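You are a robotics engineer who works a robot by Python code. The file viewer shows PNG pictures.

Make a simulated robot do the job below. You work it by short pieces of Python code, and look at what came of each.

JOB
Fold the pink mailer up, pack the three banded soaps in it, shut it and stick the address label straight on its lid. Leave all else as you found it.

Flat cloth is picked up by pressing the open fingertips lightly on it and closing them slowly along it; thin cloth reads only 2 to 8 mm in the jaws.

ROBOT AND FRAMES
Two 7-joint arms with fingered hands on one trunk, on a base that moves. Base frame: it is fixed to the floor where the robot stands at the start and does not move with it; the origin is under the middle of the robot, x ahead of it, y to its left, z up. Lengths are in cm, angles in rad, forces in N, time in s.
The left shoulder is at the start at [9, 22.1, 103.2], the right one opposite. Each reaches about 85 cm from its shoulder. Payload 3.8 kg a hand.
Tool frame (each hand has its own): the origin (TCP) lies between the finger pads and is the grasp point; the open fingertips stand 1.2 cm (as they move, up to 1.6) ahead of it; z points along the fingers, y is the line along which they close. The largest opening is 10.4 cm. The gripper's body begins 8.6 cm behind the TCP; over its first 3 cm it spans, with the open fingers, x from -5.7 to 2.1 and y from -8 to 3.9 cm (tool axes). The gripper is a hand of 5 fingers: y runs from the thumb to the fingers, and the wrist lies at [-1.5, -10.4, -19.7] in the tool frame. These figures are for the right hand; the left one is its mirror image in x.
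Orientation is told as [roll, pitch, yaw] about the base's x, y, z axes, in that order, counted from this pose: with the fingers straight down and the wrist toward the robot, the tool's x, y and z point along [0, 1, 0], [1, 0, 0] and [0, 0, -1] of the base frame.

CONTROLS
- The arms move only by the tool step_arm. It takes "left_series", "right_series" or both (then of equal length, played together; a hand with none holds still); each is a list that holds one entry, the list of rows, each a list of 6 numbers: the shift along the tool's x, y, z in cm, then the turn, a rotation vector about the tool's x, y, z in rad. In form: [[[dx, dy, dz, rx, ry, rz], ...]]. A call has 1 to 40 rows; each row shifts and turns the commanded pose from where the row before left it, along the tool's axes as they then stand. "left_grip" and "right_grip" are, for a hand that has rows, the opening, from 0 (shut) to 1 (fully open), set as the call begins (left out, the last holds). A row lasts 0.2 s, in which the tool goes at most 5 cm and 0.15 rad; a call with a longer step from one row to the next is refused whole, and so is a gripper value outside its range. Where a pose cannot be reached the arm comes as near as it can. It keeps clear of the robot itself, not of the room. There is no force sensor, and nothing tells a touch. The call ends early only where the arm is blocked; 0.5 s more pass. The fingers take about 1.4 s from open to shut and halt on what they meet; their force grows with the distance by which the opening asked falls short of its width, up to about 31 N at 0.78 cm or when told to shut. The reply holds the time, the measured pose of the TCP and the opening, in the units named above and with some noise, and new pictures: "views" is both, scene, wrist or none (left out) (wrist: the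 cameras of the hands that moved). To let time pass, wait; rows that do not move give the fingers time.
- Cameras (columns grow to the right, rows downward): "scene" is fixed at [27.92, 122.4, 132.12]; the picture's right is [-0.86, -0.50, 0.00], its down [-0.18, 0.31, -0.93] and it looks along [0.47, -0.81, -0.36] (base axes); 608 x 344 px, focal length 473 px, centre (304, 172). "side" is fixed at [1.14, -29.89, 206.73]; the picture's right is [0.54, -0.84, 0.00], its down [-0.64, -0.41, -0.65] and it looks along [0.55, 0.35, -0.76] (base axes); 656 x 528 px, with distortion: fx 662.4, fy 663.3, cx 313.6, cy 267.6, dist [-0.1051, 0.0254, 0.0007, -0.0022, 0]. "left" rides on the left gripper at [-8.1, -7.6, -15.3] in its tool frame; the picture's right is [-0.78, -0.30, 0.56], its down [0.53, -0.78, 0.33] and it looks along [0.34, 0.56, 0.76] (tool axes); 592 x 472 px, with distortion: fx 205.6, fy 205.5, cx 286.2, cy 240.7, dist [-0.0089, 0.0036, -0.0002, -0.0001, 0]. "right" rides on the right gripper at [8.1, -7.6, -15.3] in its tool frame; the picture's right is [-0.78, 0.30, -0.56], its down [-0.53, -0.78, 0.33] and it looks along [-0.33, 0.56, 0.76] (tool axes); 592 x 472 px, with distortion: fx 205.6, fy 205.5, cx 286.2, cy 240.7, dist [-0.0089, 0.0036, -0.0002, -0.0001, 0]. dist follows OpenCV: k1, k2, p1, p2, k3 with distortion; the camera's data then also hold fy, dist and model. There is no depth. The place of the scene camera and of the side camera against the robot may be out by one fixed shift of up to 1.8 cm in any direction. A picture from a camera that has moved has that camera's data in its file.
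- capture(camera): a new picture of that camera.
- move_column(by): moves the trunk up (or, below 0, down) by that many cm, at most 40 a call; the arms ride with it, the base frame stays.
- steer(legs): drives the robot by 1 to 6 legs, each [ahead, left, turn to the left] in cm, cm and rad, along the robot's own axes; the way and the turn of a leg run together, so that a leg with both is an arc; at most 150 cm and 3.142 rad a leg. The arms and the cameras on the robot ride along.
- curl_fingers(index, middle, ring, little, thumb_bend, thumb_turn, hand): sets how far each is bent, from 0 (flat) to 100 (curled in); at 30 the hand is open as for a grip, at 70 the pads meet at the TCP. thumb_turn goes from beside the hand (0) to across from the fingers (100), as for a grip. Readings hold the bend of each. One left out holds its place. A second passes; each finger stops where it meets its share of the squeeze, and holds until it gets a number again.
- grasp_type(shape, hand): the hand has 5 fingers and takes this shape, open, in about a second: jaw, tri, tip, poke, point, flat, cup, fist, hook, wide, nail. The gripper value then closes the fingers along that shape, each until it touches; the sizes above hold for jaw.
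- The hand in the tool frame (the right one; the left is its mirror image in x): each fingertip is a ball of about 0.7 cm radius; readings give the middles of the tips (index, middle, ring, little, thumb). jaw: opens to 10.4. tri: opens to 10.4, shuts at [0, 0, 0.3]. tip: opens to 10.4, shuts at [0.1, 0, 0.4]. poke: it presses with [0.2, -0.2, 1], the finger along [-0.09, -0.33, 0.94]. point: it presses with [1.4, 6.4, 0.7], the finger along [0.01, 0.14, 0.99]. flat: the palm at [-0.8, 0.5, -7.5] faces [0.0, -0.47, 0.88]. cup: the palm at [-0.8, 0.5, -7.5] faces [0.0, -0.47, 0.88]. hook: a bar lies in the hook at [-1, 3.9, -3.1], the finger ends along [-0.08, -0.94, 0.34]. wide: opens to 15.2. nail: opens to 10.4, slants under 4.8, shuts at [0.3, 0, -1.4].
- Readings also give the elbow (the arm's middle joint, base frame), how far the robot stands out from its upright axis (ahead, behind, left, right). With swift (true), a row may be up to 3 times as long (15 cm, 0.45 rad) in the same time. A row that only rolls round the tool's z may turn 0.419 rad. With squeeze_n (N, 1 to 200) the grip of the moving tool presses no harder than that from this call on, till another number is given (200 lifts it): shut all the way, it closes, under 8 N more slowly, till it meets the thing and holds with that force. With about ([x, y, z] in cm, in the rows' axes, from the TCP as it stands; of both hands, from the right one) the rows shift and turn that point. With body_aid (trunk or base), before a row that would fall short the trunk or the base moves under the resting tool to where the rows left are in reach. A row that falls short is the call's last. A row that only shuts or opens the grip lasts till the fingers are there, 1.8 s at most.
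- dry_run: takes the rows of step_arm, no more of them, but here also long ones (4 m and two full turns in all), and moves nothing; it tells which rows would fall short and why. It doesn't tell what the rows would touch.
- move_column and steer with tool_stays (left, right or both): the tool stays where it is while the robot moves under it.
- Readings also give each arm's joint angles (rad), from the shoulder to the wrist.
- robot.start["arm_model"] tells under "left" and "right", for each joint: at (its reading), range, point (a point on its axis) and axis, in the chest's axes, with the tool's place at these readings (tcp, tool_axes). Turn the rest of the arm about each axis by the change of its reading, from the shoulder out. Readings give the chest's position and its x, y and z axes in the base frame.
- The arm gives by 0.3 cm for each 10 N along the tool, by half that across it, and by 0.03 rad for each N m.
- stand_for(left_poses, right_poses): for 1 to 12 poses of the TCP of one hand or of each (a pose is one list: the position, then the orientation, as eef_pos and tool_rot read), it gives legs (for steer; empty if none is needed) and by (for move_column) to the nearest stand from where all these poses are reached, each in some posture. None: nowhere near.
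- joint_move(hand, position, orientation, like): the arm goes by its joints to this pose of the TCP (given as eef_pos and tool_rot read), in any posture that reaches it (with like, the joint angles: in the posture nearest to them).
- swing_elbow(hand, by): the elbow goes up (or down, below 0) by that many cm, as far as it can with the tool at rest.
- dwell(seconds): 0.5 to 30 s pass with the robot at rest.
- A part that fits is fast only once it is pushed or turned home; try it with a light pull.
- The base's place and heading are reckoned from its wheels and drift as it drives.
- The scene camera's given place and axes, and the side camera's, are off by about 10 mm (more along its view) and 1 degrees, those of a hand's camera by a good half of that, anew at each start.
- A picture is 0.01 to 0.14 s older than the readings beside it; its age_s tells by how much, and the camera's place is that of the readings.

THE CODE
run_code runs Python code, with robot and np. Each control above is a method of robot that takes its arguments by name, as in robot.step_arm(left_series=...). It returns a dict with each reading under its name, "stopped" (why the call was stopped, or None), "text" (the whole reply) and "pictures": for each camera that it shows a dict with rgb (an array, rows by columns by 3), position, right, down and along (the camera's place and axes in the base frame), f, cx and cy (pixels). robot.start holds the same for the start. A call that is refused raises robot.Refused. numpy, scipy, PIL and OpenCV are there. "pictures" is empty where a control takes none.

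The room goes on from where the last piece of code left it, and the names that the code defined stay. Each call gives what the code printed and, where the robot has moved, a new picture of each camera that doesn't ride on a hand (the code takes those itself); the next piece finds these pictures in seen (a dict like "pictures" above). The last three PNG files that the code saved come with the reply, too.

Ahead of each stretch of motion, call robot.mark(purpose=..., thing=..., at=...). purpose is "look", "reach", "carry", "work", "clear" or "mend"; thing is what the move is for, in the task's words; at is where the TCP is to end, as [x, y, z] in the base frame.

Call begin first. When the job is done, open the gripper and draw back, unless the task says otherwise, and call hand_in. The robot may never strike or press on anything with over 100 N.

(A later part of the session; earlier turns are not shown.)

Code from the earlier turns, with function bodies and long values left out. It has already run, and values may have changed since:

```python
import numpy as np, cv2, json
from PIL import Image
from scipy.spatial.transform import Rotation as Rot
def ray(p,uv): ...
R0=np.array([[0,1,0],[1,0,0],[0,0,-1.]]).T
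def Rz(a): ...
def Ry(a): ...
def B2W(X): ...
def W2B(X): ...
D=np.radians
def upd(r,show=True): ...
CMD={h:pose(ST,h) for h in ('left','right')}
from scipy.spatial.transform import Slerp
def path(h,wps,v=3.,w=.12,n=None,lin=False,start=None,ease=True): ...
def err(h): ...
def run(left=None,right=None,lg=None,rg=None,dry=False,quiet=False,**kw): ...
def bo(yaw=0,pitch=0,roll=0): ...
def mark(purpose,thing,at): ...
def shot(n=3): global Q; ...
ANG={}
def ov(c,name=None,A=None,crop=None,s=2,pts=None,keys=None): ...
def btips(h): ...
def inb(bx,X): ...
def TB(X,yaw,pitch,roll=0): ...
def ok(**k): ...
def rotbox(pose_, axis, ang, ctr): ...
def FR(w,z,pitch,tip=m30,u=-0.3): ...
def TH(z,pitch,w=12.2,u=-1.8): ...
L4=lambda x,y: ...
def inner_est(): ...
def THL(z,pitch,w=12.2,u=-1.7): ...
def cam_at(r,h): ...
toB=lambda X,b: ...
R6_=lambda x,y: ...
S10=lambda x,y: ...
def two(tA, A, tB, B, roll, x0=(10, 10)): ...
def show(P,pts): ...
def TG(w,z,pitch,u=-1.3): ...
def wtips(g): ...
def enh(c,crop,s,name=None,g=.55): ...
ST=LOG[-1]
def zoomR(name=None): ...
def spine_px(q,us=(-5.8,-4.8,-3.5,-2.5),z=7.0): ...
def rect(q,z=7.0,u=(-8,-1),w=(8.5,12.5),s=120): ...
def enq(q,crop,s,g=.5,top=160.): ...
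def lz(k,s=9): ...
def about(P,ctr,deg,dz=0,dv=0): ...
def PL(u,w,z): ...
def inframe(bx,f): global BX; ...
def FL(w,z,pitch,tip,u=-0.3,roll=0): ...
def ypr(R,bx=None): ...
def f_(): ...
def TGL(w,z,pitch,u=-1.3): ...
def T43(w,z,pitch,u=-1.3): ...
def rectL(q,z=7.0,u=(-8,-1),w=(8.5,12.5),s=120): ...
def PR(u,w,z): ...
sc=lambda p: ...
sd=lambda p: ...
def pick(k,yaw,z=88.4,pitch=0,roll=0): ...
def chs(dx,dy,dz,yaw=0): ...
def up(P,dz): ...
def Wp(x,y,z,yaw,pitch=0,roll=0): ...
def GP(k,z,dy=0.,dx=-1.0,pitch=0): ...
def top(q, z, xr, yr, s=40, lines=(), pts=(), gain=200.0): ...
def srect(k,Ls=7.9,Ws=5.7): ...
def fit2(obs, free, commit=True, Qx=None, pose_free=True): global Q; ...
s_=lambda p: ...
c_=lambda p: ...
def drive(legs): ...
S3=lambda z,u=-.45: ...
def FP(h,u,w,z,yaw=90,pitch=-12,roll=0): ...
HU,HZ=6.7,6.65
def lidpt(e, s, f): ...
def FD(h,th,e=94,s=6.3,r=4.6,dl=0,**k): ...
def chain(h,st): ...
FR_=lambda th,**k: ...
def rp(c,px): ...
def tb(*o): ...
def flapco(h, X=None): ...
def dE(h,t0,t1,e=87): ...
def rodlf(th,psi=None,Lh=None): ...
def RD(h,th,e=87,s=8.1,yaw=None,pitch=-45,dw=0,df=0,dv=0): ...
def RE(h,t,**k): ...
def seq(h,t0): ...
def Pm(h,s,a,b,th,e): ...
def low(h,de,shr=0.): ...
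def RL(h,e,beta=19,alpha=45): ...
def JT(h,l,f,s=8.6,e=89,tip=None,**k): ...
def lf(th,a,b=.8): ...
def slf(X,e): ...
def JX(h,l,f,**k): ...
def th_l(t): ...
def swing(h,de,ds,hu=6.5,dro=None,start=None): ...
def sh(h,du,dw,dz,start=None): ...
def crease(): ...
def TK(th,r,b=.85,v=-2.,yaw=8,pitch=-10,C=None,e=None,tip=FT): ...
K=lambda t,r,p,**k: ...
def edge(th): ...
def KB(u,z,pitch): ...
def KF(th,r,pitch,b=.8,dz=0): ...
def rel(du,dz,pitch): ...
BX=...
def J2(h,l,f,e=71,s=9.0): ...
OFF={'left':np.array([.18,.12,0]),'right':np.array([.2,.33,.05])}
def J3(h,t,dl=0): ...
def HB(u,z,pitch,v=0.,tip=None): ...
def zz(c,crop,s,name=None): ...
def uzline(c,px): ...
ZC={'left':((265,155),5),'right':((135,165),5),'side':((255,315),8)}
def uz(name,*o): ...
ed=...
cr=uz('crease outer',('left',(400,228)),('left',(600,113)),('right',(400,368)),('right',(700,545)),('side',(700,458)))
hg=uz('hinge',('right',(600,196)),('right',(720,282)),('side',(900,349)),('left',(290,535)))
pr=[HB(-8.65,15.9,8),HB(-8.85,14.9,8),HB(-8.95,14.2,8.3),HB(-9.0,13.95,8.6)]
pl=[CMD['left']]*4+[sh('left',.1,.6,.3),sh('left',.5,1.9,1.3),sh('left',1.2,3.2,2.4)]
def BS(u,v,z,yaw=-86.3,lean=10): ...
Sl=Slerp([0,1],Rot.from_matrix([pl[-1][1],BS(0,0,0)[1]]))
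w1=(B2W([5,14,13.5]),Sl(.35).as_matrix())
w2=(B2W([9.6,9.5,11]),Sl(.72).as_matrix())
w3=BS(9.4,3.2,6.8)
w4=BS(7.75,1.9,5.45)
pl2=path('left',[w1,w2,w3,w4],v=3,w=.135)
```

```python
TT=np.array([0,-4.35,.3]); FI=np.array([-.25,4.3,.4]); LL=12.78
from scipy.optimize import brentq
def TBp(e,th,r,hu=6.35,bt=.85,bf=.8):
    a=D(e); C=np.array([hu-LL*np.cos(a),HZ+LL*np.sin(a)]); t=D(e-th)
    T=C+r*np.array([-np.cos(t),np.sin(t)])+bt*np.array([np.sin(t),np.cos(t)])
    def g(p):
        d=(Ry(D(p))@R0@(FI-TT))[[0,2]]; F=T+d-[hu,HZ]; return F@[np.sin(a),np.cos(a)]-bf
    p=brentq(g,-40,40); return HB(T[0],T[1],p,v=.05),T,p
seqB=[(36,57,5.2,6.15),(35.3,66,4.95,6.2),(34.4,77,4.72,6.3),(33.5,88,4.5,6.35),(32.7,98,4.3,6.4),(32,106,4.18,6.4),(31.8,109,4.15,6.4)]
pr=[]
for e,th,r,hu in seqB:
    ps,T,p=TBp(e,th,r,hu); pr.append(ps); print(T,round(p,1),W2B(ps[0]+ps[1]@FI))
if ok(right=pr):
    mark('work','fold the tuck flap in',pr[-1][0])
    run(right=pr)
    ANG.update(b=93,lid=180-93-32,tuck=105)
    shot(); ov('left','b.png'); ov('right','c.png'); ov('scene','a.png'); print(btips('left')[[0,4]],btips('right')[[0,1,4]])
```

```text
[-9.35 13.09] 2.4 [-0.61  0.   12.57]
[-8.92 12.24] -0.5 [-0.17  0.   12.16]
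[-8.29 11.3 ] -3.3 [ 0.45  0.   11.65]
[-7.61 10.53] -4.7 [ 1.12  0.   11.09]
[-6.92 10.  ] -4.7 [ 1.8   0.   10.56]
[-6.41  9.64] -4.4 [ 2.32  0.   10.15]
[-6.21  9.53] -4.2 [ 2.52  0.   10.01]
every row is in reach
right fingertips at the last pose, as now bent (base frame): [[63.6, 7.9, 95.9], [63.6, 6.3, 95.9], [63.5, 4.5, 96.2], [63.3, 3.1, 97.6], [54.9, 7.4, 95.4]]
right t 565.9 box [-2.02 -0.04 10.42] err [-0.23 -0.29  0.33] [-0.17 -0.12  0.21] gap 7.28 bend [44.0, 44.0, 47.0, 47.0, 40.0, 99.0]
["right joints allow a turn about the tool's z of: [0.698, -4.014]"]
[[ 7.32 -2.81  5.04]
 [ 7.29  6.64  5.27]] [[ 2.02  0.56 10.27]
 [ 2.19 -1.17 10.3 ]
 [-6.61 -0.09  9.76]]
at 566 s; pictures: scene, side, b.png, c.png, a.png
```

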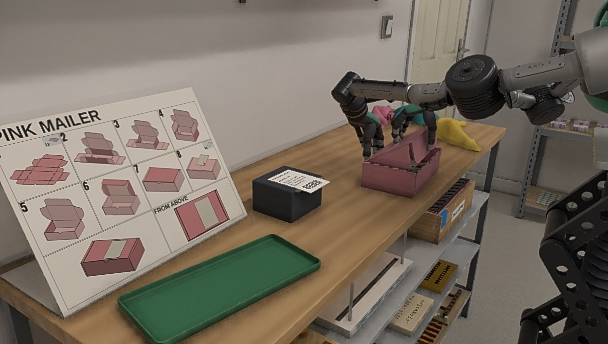

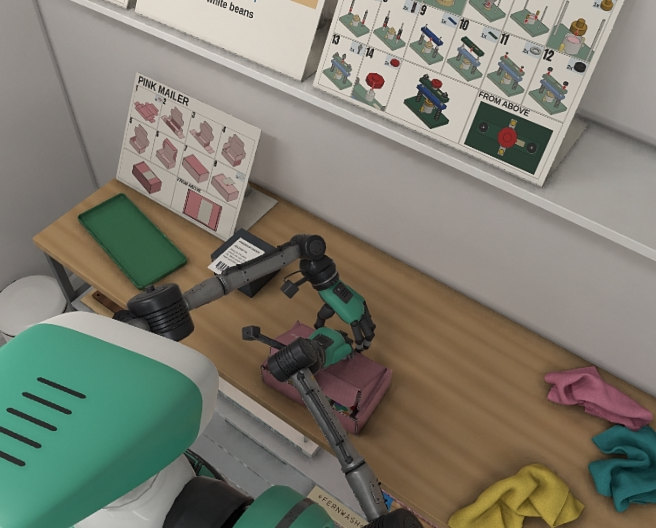

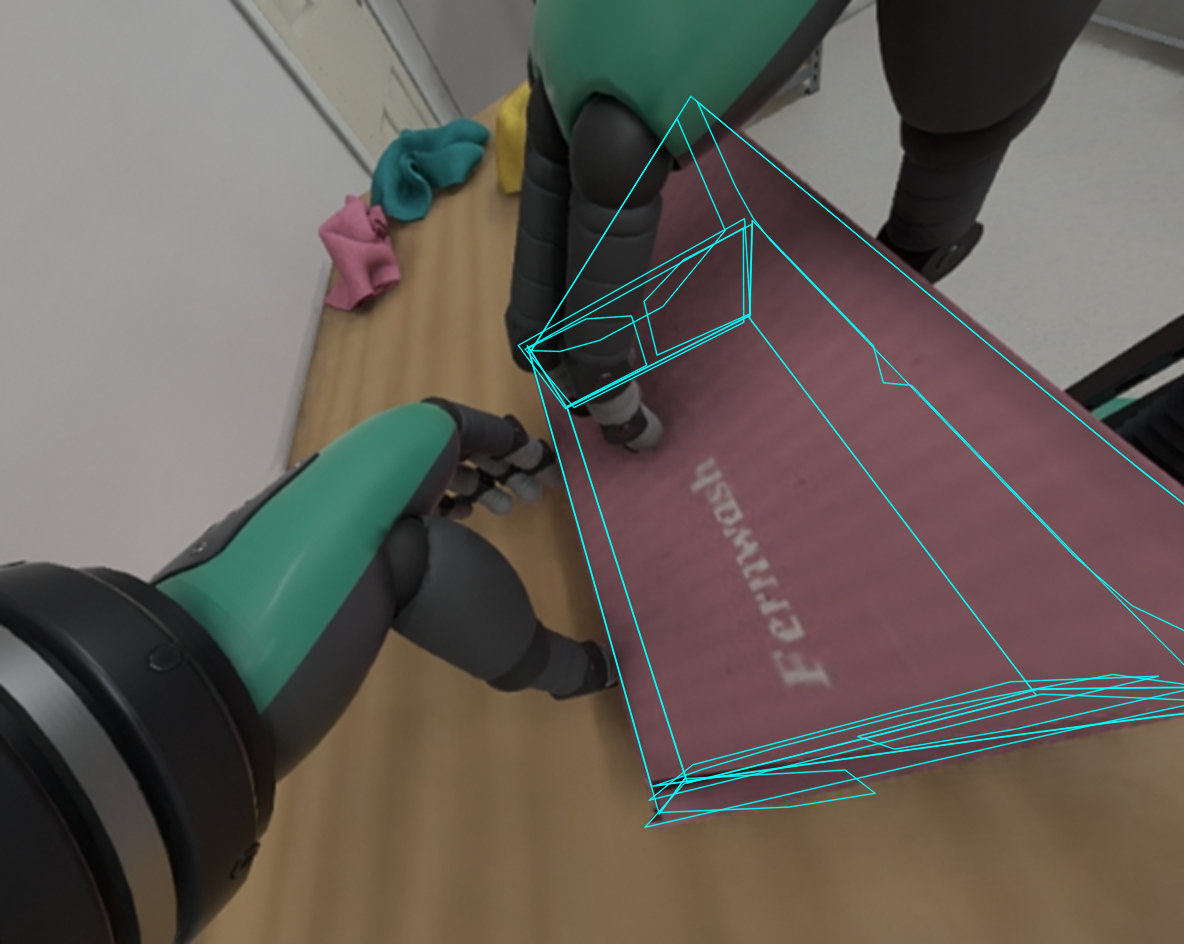

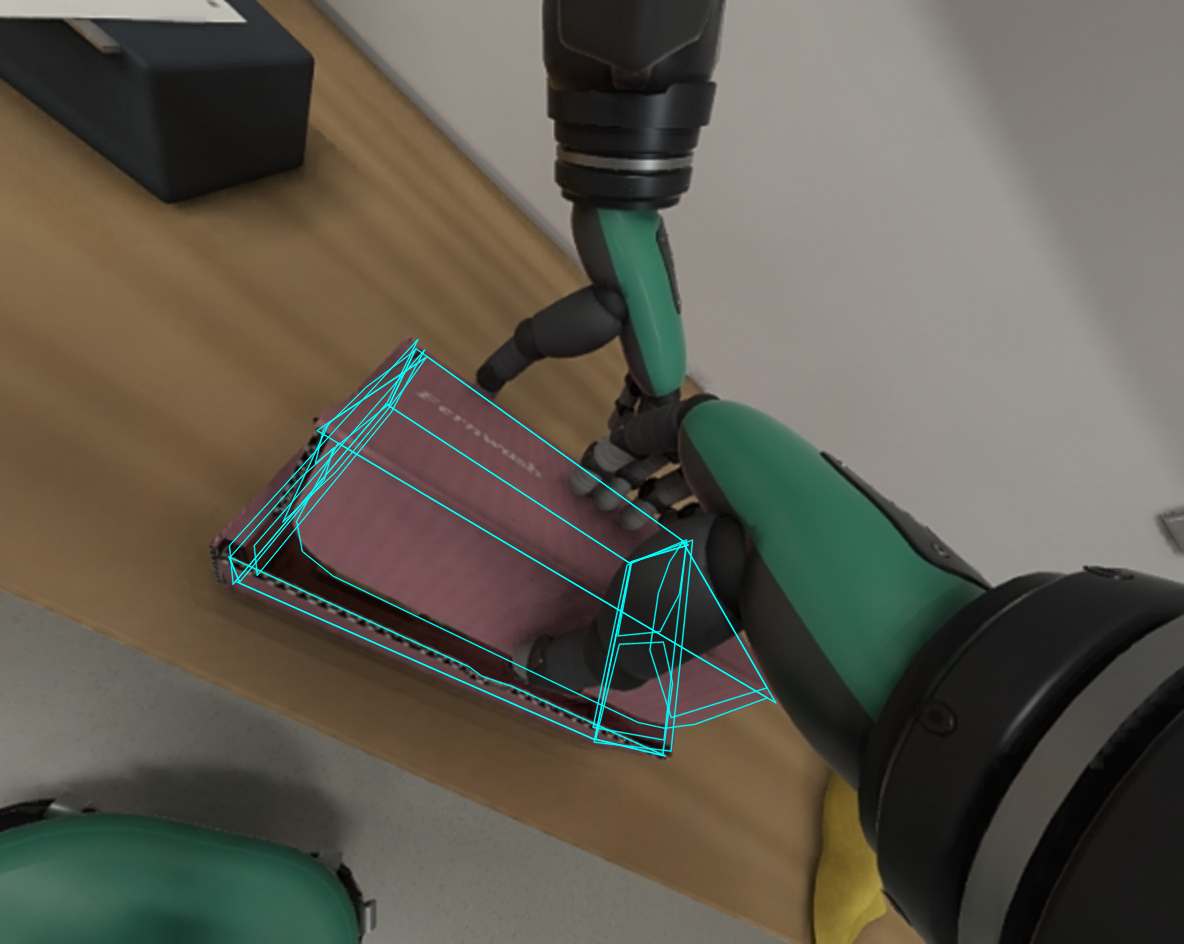

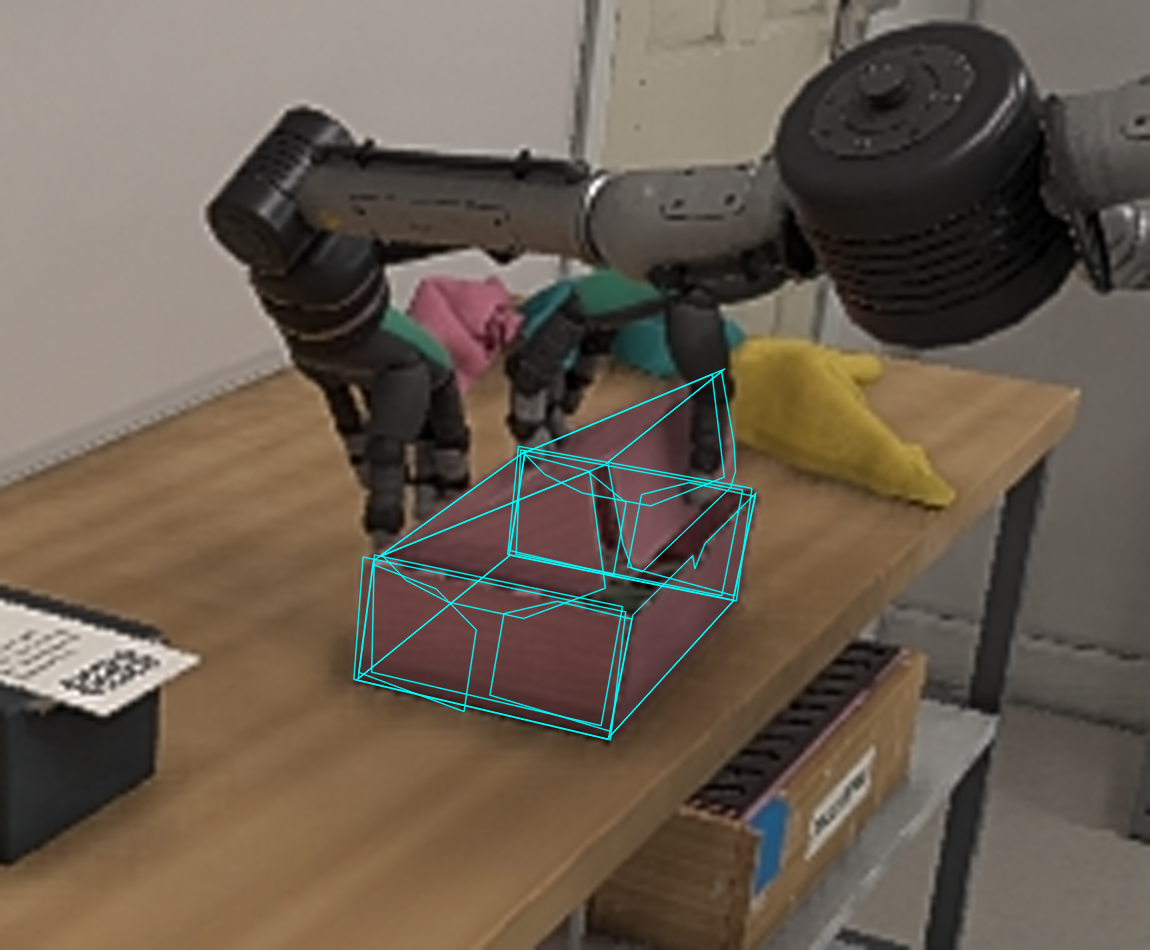

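```python
shot(6)
ZC={'right':((95,195),5),'side':((315,370),12),'scene':((395,130),16),'left':((350,40),4)}
Image.fromarray(zz('right',(95,195,305,375),5)).save('a.png')
Image.fromarray(zz('scene',(395,130,455,190),16)).save('b.png')
Image.fromarray(zz('side',(315,370,385,440),12)).save('c.png')
print(W2B(Q['right']['position']))
```

```text
[-10.69   7.86  25.01]
at 566 s; pictures: a.png, b.png, c.png
```

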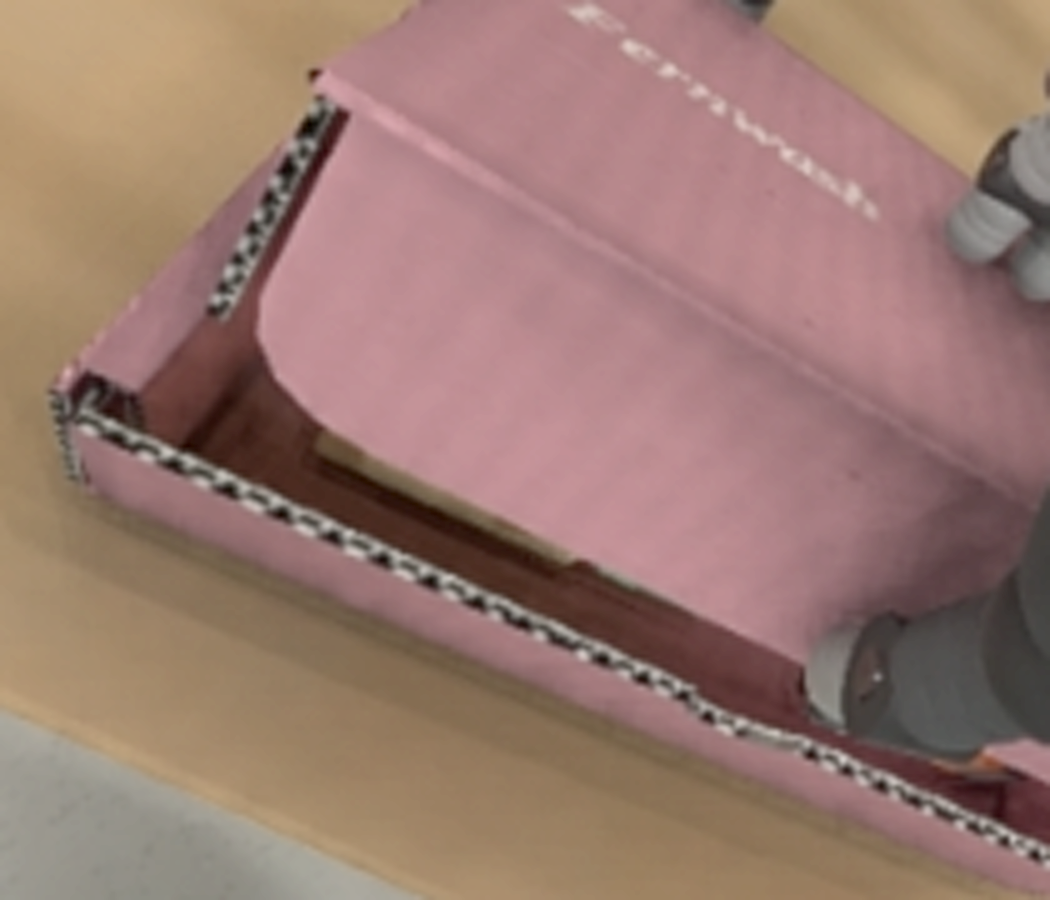

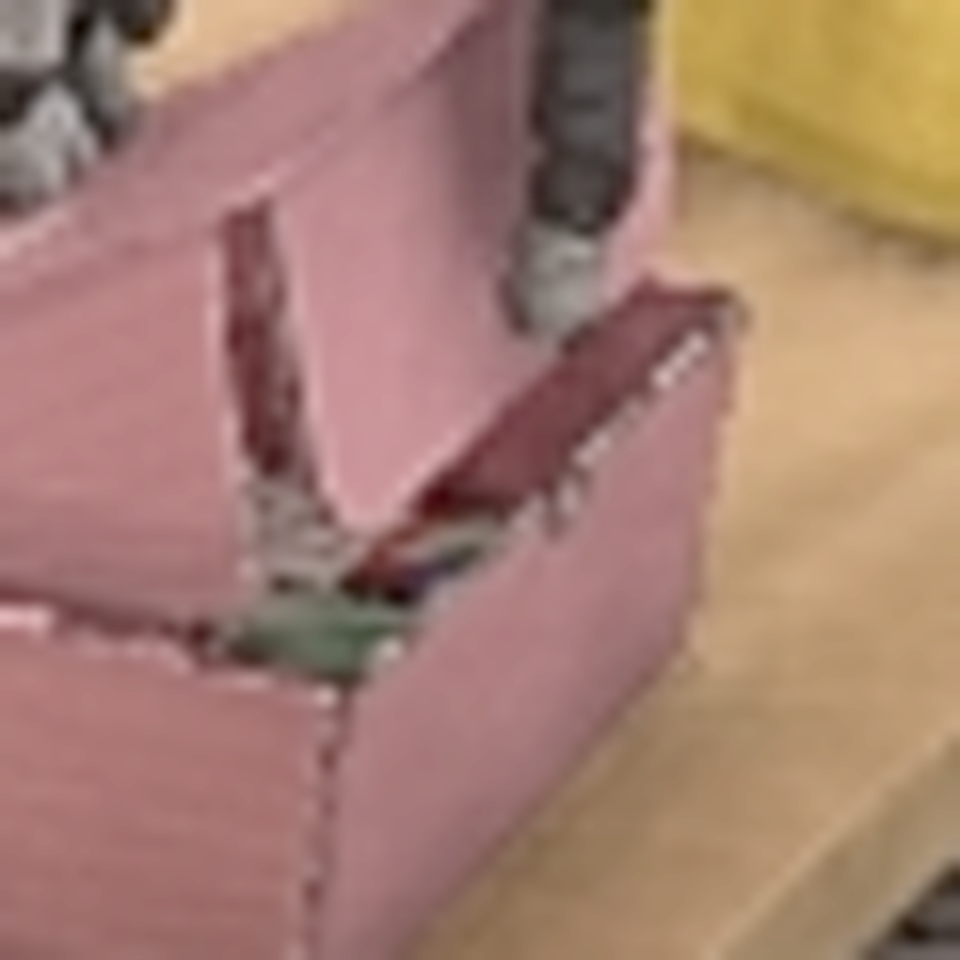

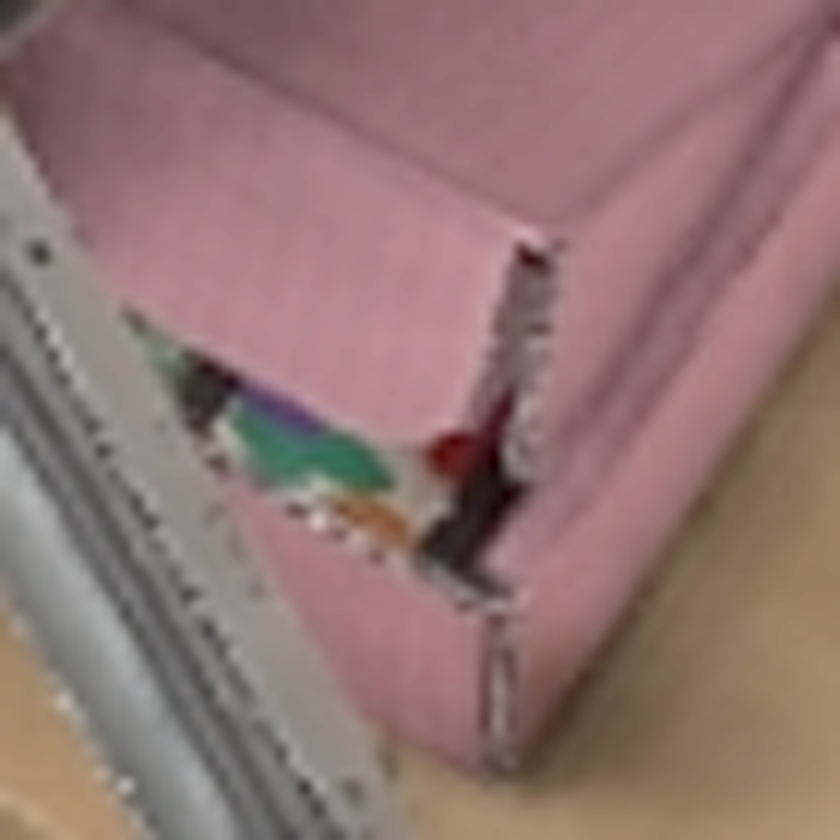

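```python
shot(4)
print(LL,HZ)
uz('tuck',('right',(500,522)),('right',(720,628)),('side',(250,385)),('scene',(480,420)))
uz('wall',('right',(300,508)),('right',(600,642)),('side',(350,535)))
from PIL import Image
Image.fromarray(zz('right',(95,195,295,375),5)).save('a.png')
Image.fromarray(zz('side',(290,340,410,450),8)).save('b.png')
Image.fromarray(zz('scene',(350,100,470,190),8)).save('c.png')
print(btips('right'))
```

```text
12.78 6.65
tuck [-6.35  8.14] [-0.   -0.01  0.08 -0.01]
wall [-6.87  5.98] [ 0.03 -0.03  0.  ]
[[ 2.02  0.56 10.27]
 [ 2.19 -1.17 10.3 ]
 [ 1.79 -2.7  10.63]
 [ 1.97 -4.22 12.02]
 [-6.61 -0.09  9.76]]
at 566 s; pictures: a.png, b.png, c.png
```

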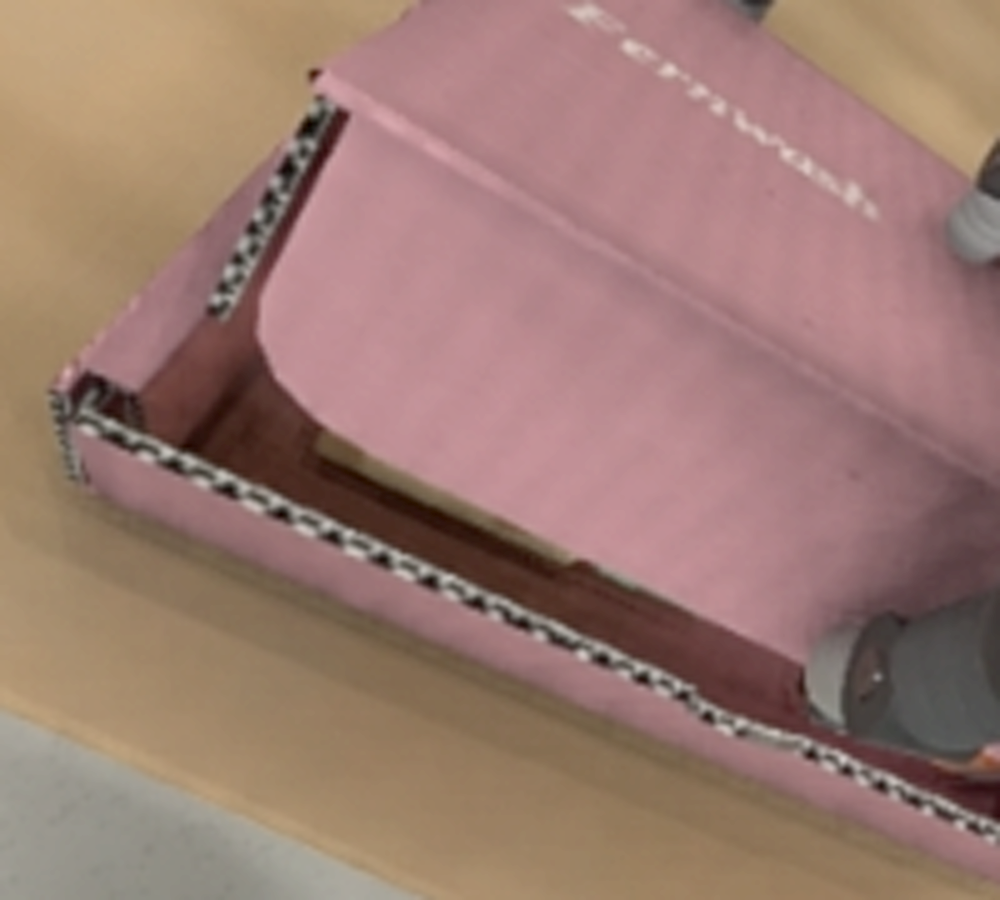

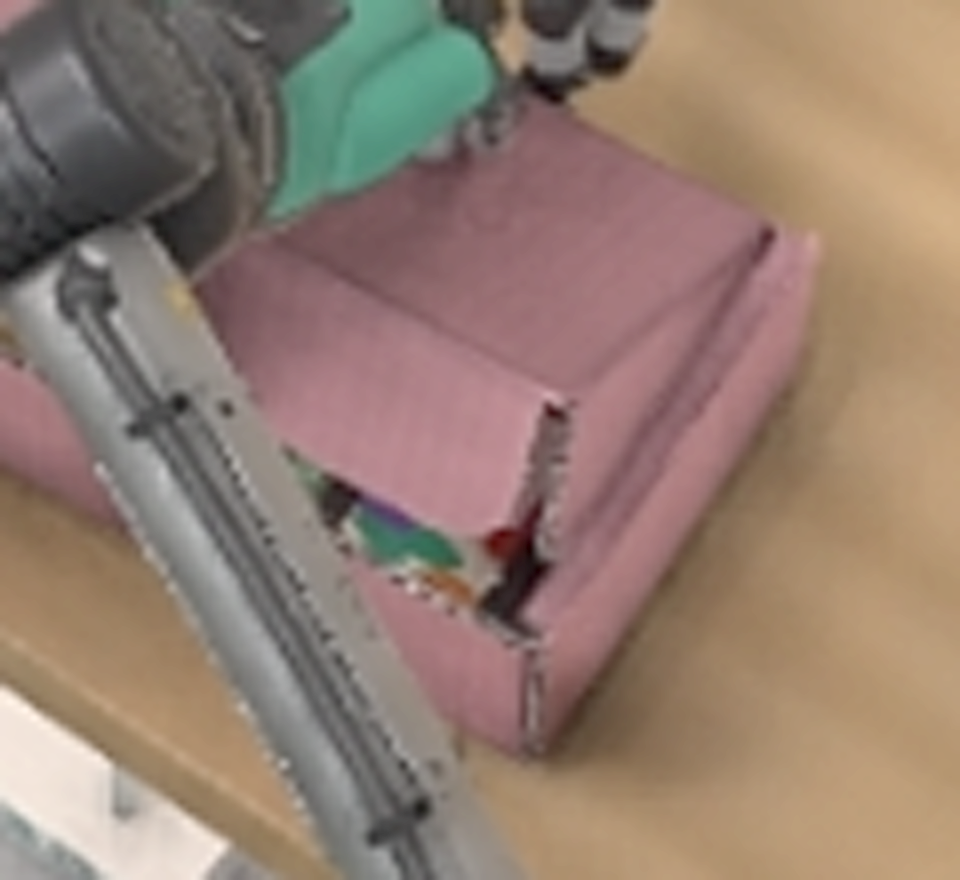

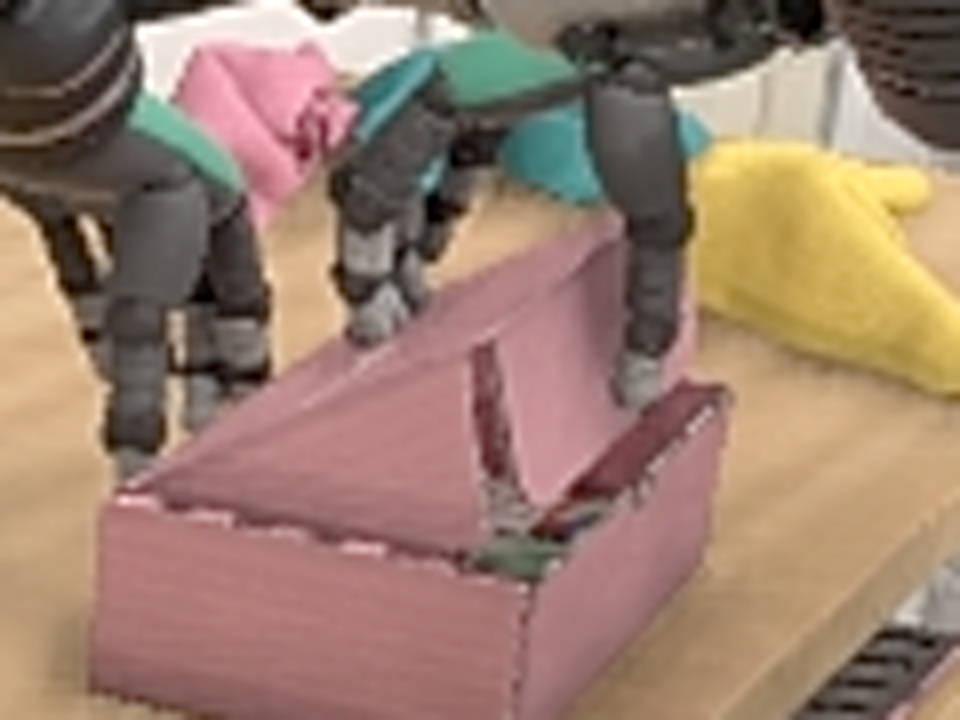

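```python
W=[TBp(e,109,4.15-(31.8-e)*0.012,6.4) for e in (30,28,26,24,22.3)]
for w in W: print(w[1],w[2])
P=path('right',[w[0] for w in W],v=.4,w=.04)
print(len(P))
if ok(right=P):
    mark('work','lid of the pink mailer: tuck into the box',P[-1][0])
    run(right=P)
    print(btips('right'))
    shot(3)
    Image.fromarray(zz('right',(95,195,295,375),5)).save('a.png')
    Image.fromarray(zz('side',(290,340,410,450),8)).save('b.png')
    Image.fromarray(zz('scene',(350,100,470,190),8)).save('c.png')
```

```text
[-6.29  9.15] -5.8116176977504415
[-6.37  8.73] -7.628006237034392
[-6.43  8.31] -9.444805339788797
[-6.48  7.88] -11.26201040359054
[-6.51  7.52] -12.806950505347718
5
every row is in reach
right fingertips at the last pose, as now bent (base frame): [[62.8, 7.9, 95.2], [63.0, 6.2, 95.2], [62.5, 4.6, 95.4], [62.4, 3.1, 96.7], [54.4, 7.4, 93.4]]
right t 567.4 box [-2.39 -0.1   8.93] err [-0.17 -0.35  0.2 ] [ 0.34 -0.03  0.25] gap 7.41 bend [43.0, 43.0, 47.0, 47.0, 40.0, 99.0]
["right joints allow a turn about the tool's z of: [1.047, -4.189]"]
[[ 1.83  0.51  9.49]
 [ 1.89 -1.15  9.51]
 [ 1.35 -2.77  9.68]
 [ 1.33 -4.3  11.06]
 [-7.   -0.09  7.56]]
at 568 s; pictures: scene, side, a.png, b.png, c.png
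```

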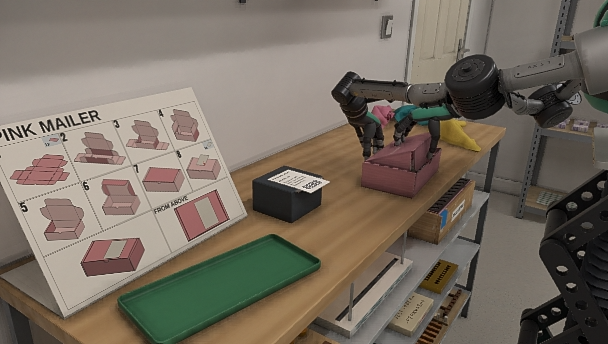

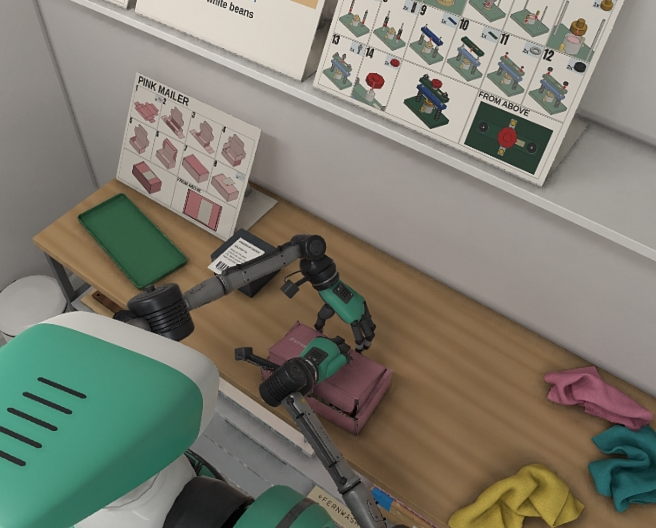

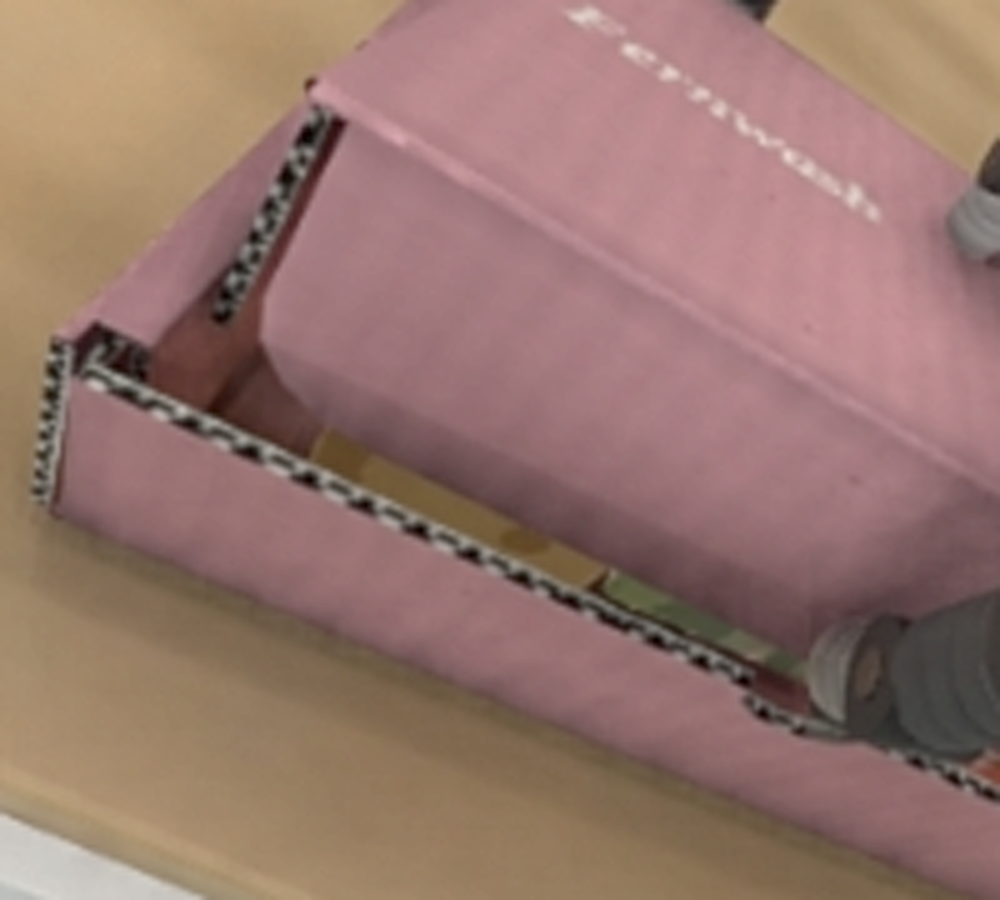

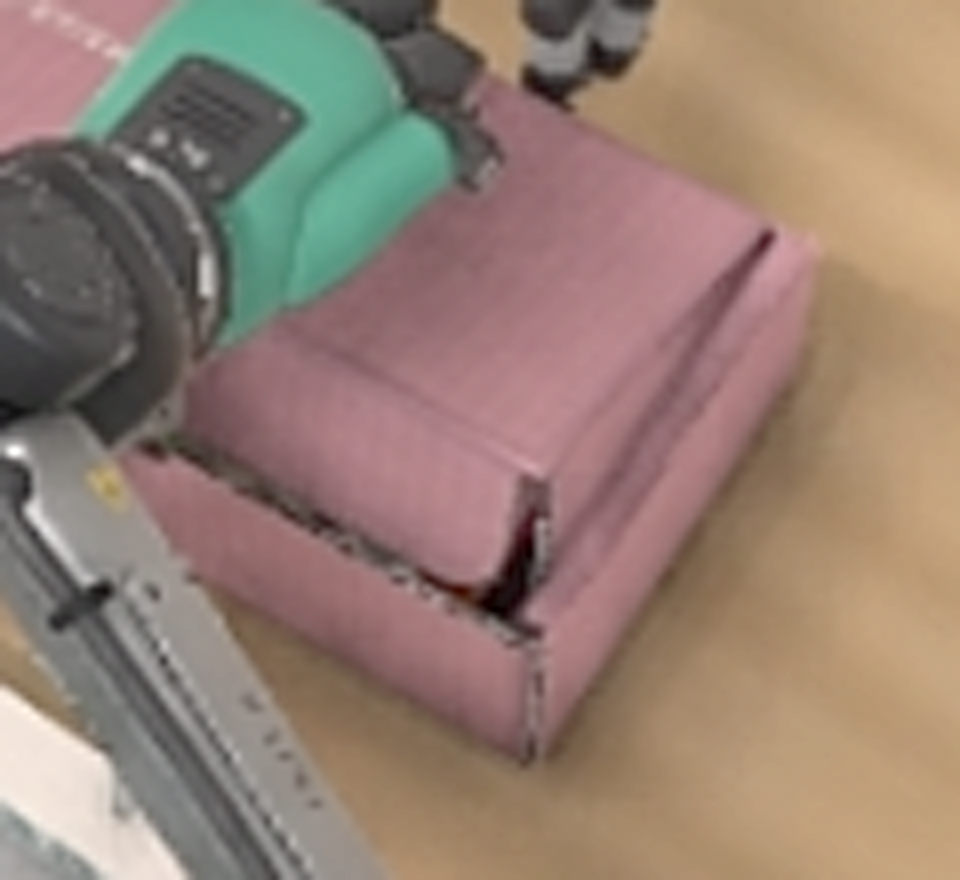

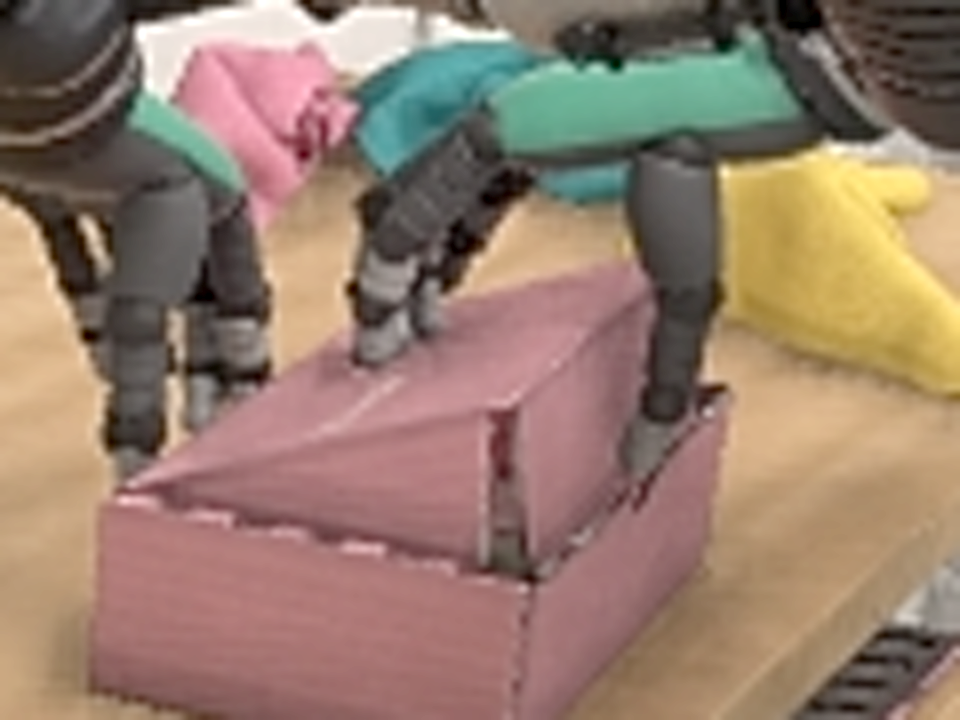

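```python
ZC['side']=((290,340),8); ZC['scene']=((350,100),8)
x=uz('crease',('right',(500,185)),('right',(900,425)),('side',(400,400)),('scene',(560,345)))
print(np.degrees(np.arctan2(x[1]-HZ,6.3-x[0])),np.hypot(x[1]-HZ,6.3-x[0]))
a=uzline('right',np.array((600,578))/5+(95,195)); print(a)
# intersect the tuck-edge line with the circle of 6 cm about the crease
for z in np.arange(5,7.1,.25):
    u=(a[1]-a[0][1]*z)/a[0][0]; print(round(z,2),round(u,2),round(np.hypot(u-x[0],z-x[1]),2))
```

```text
crease [-6.3 13.1] [ 0.03  0.05 -0.07 -0.06]
27.10733893074751 14.152285269685322
(array([0.92, 0.38]), np.float64(-3.684577005142161))
5.0 -6.07 8.1
5.25 -6.18 7.85
5.5 -6.28 7.6
5.75 -6.39 7.35
6.0 -6.49 7.1
6.25 -6.59 6.86
6.5 -6.7 6.61
6.75 -6.8 6.37
7.0 -6.91 6.13
at 568 s; pictures: none, as the robot has not moved
```

```python
def zp(c,p): return np.array(p)/ZC[c][1]+ZC[c][0]
for c,p in (('right',(500,185)),('side',(400,400)),('scene',(560,345))):
    a=uzline(c,zp(c,p)); 
    for R_ in (12.78,12.95):
        e=brentq(lambda e:a[0]@np.array([6.3-R_*np.cos(e),HZ+R_*np.sin(e)])-a[1],0.05,.9); print(c,a,R_,np.degrees(e))
```

```text
right (array([0.8 , 0.61]), np.float64(2.895519266502963)) 12.78 23.989168587316474
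right (array([0.8 , 0.61]), np.float64(2.895519266502963)) 12.95 24.40082799657477
side (array([0.9 , 0.45]), np.float64(0.26201187752113747)) 12.78 22.833036475041844
side (array([0.9 , 0.45]), np.float64(0.26201187752113747)) 12.95 23.4776558448325
scene (array([0.76, 0.65]), np.float64(3.802524822475383)) 12.78 24.83590477729239
scene (array([0.76, 0.65]), np.float64(3.802524822475383)) 12.95 25.178919460521666
at 568 s; pictures: none, as the robot has not moved
```

```python
mark('work','lid of the pink mailer: thumb off the tuck, fingers keep the lid down',CMD['right'][0])
r=upd(robot.curl_fingers(thumb_bend=27,hand='right'))
print(btips('right'), err('right'), ST['right_bend'])
shot(3)
Image.fromarray(zz('right',(95,195,295,375),5)).save('a.png')
Image.fromarray(zz('side',(290,340,410,450),8)).save('b.png')
Image.fromarray(zz('scene',(350,100,470,190),8)).save('c.png')
```

```text
[[ 2.    0.63  9.44]
 [ 2.05 -1.16  9.38]
 [ 1.45 -2.75  9.6 ]
 [ 1.5  -4.18 11.02]
 [-8.2  -0.35  7.39]] (array([ 0.01, -0.24,  0.14]), array([ 0., -0.,  0.])) [43.0, 42.0, 47.0, 47.0, 29.0, 99.0]
at 569 s; pictures: scene, side, a.png, b.png, c.png
```

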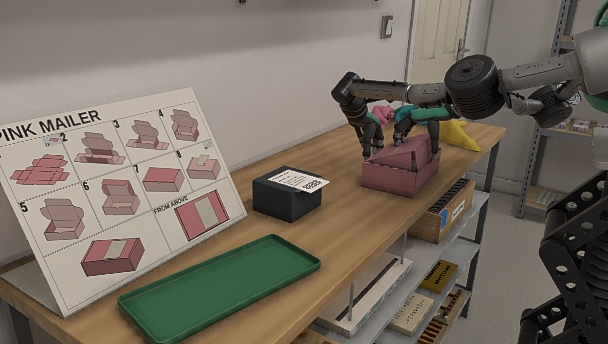

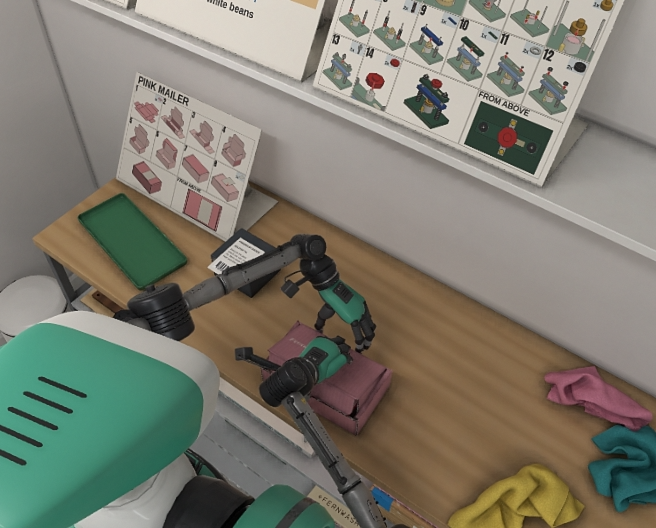

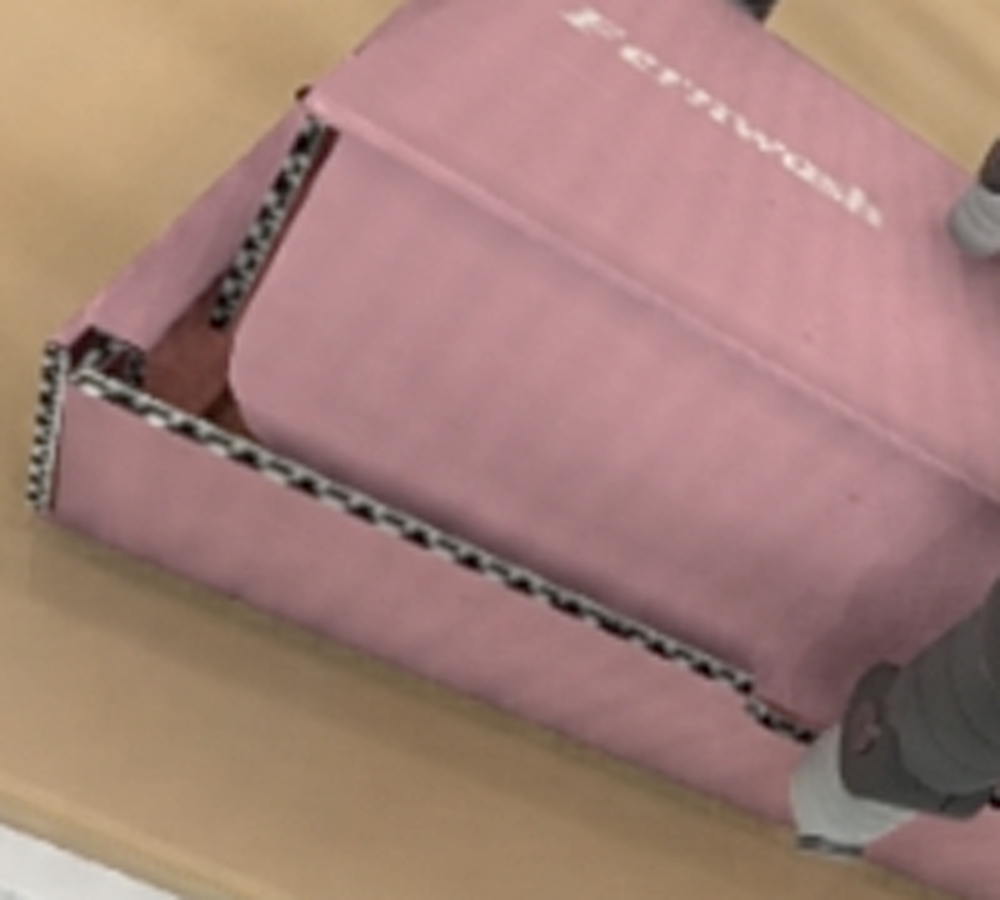

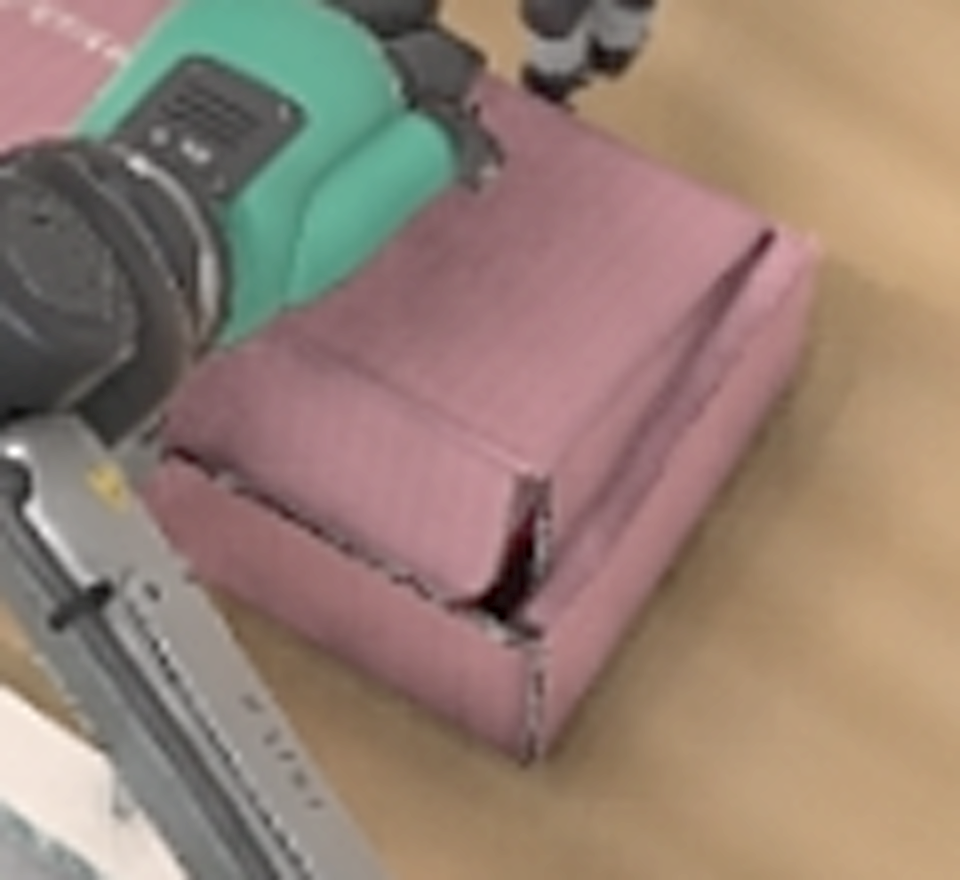

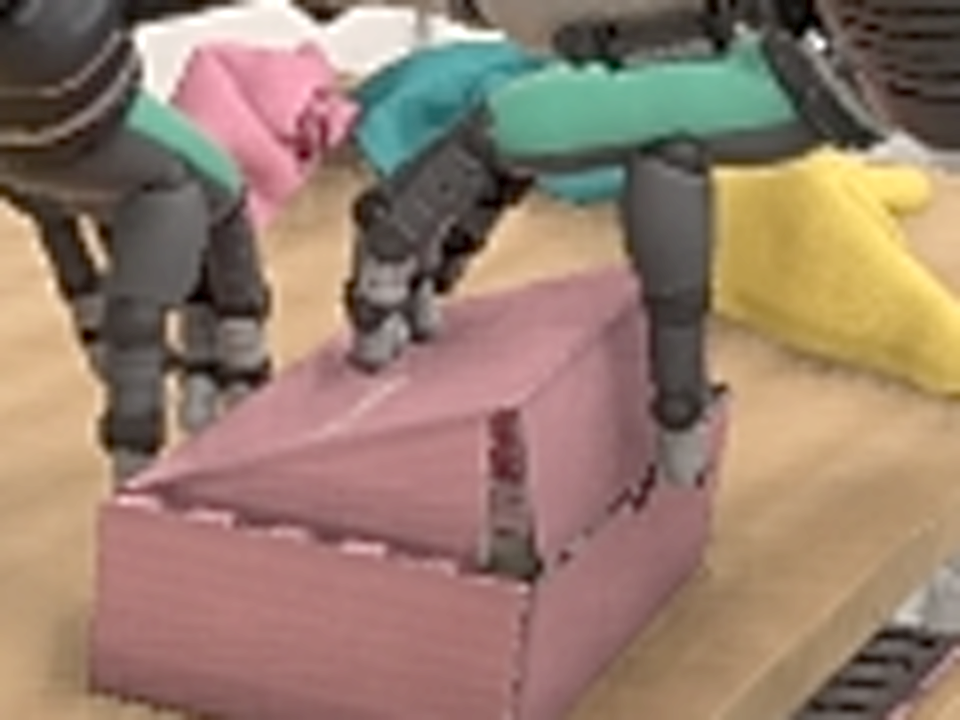

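```python
p0,R0c=CMD['right']; print(W2B(p0+R0c@FI-OFF['right']))
W=[]
for e,pit in ((18,-8),(12,-2.5),(7,2.5),(2.5,6.5)):
    a=D(e); s=4.95; n=.68
    W.append(HB(6.3-s*np.cos(a)+n*np.sin(a),HZ+s*np.sin(a)+n*np.cos(a),pit,v=-.2,tip=FI)); print(W2B(W[-1][0]+W[-1][1]@FI-OFF['right']))
P=path('right',W,v=.5,w=.045); print(len(P))
if ok(right=P):
    mark('work','lid of the pink mailer: push it shut',P[-1][0])
    run(right=P)
    print(btips('right'))
    shot(3)
    Image.fromarray(zz('right',(95,195,295,375),5)).save('a.png')
    Image.fromarray(zz('side',(290,340,410,450),8)).save('b.png')
    Image.fromarray(zz('scene',(350,110,470,200),8)).save('c.png')
```

```text
[ 1.95 -0.2   9.34]
[ 1.8  -0.2   8.83]
[ 1.6  -0.2   8.34]
[ 1.47 -0.2   7.93]
[ 1.38 -0.2   7.55]
9
every row is in reach
right fingertips at the last pose, as now bent (base frame): [[62.5, 7.9, 93.5], [62.5, 6.1, 93.4], [62.0, 4.5, 93.8], [62.4, 3.1, 95.1], [52.2, 7.1, 95.0]]
right t 570.8 box [-2.64 -0.02  8.5 ] err [ 0.1  -0.27  0.12] [ 0.17 -0.83  0.09] gap 8.82 bend [44.0, 41.0, 47.0, 47.0, 33.0, 99.0]
["right joints allow a turn about the tool's z of: [0.524, -3.142]"]
[[ 1.53  0.59  7.68]
 [ 1.76 -1.19  7.7 ]
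 [ 1.1  -2.79  8.15]
 [ 1.56 -4.22  9.36]
 [-8.81 -0.44  8.95]]
at 571 s; pictures: scene, side, a.png, b.png, c.png
```

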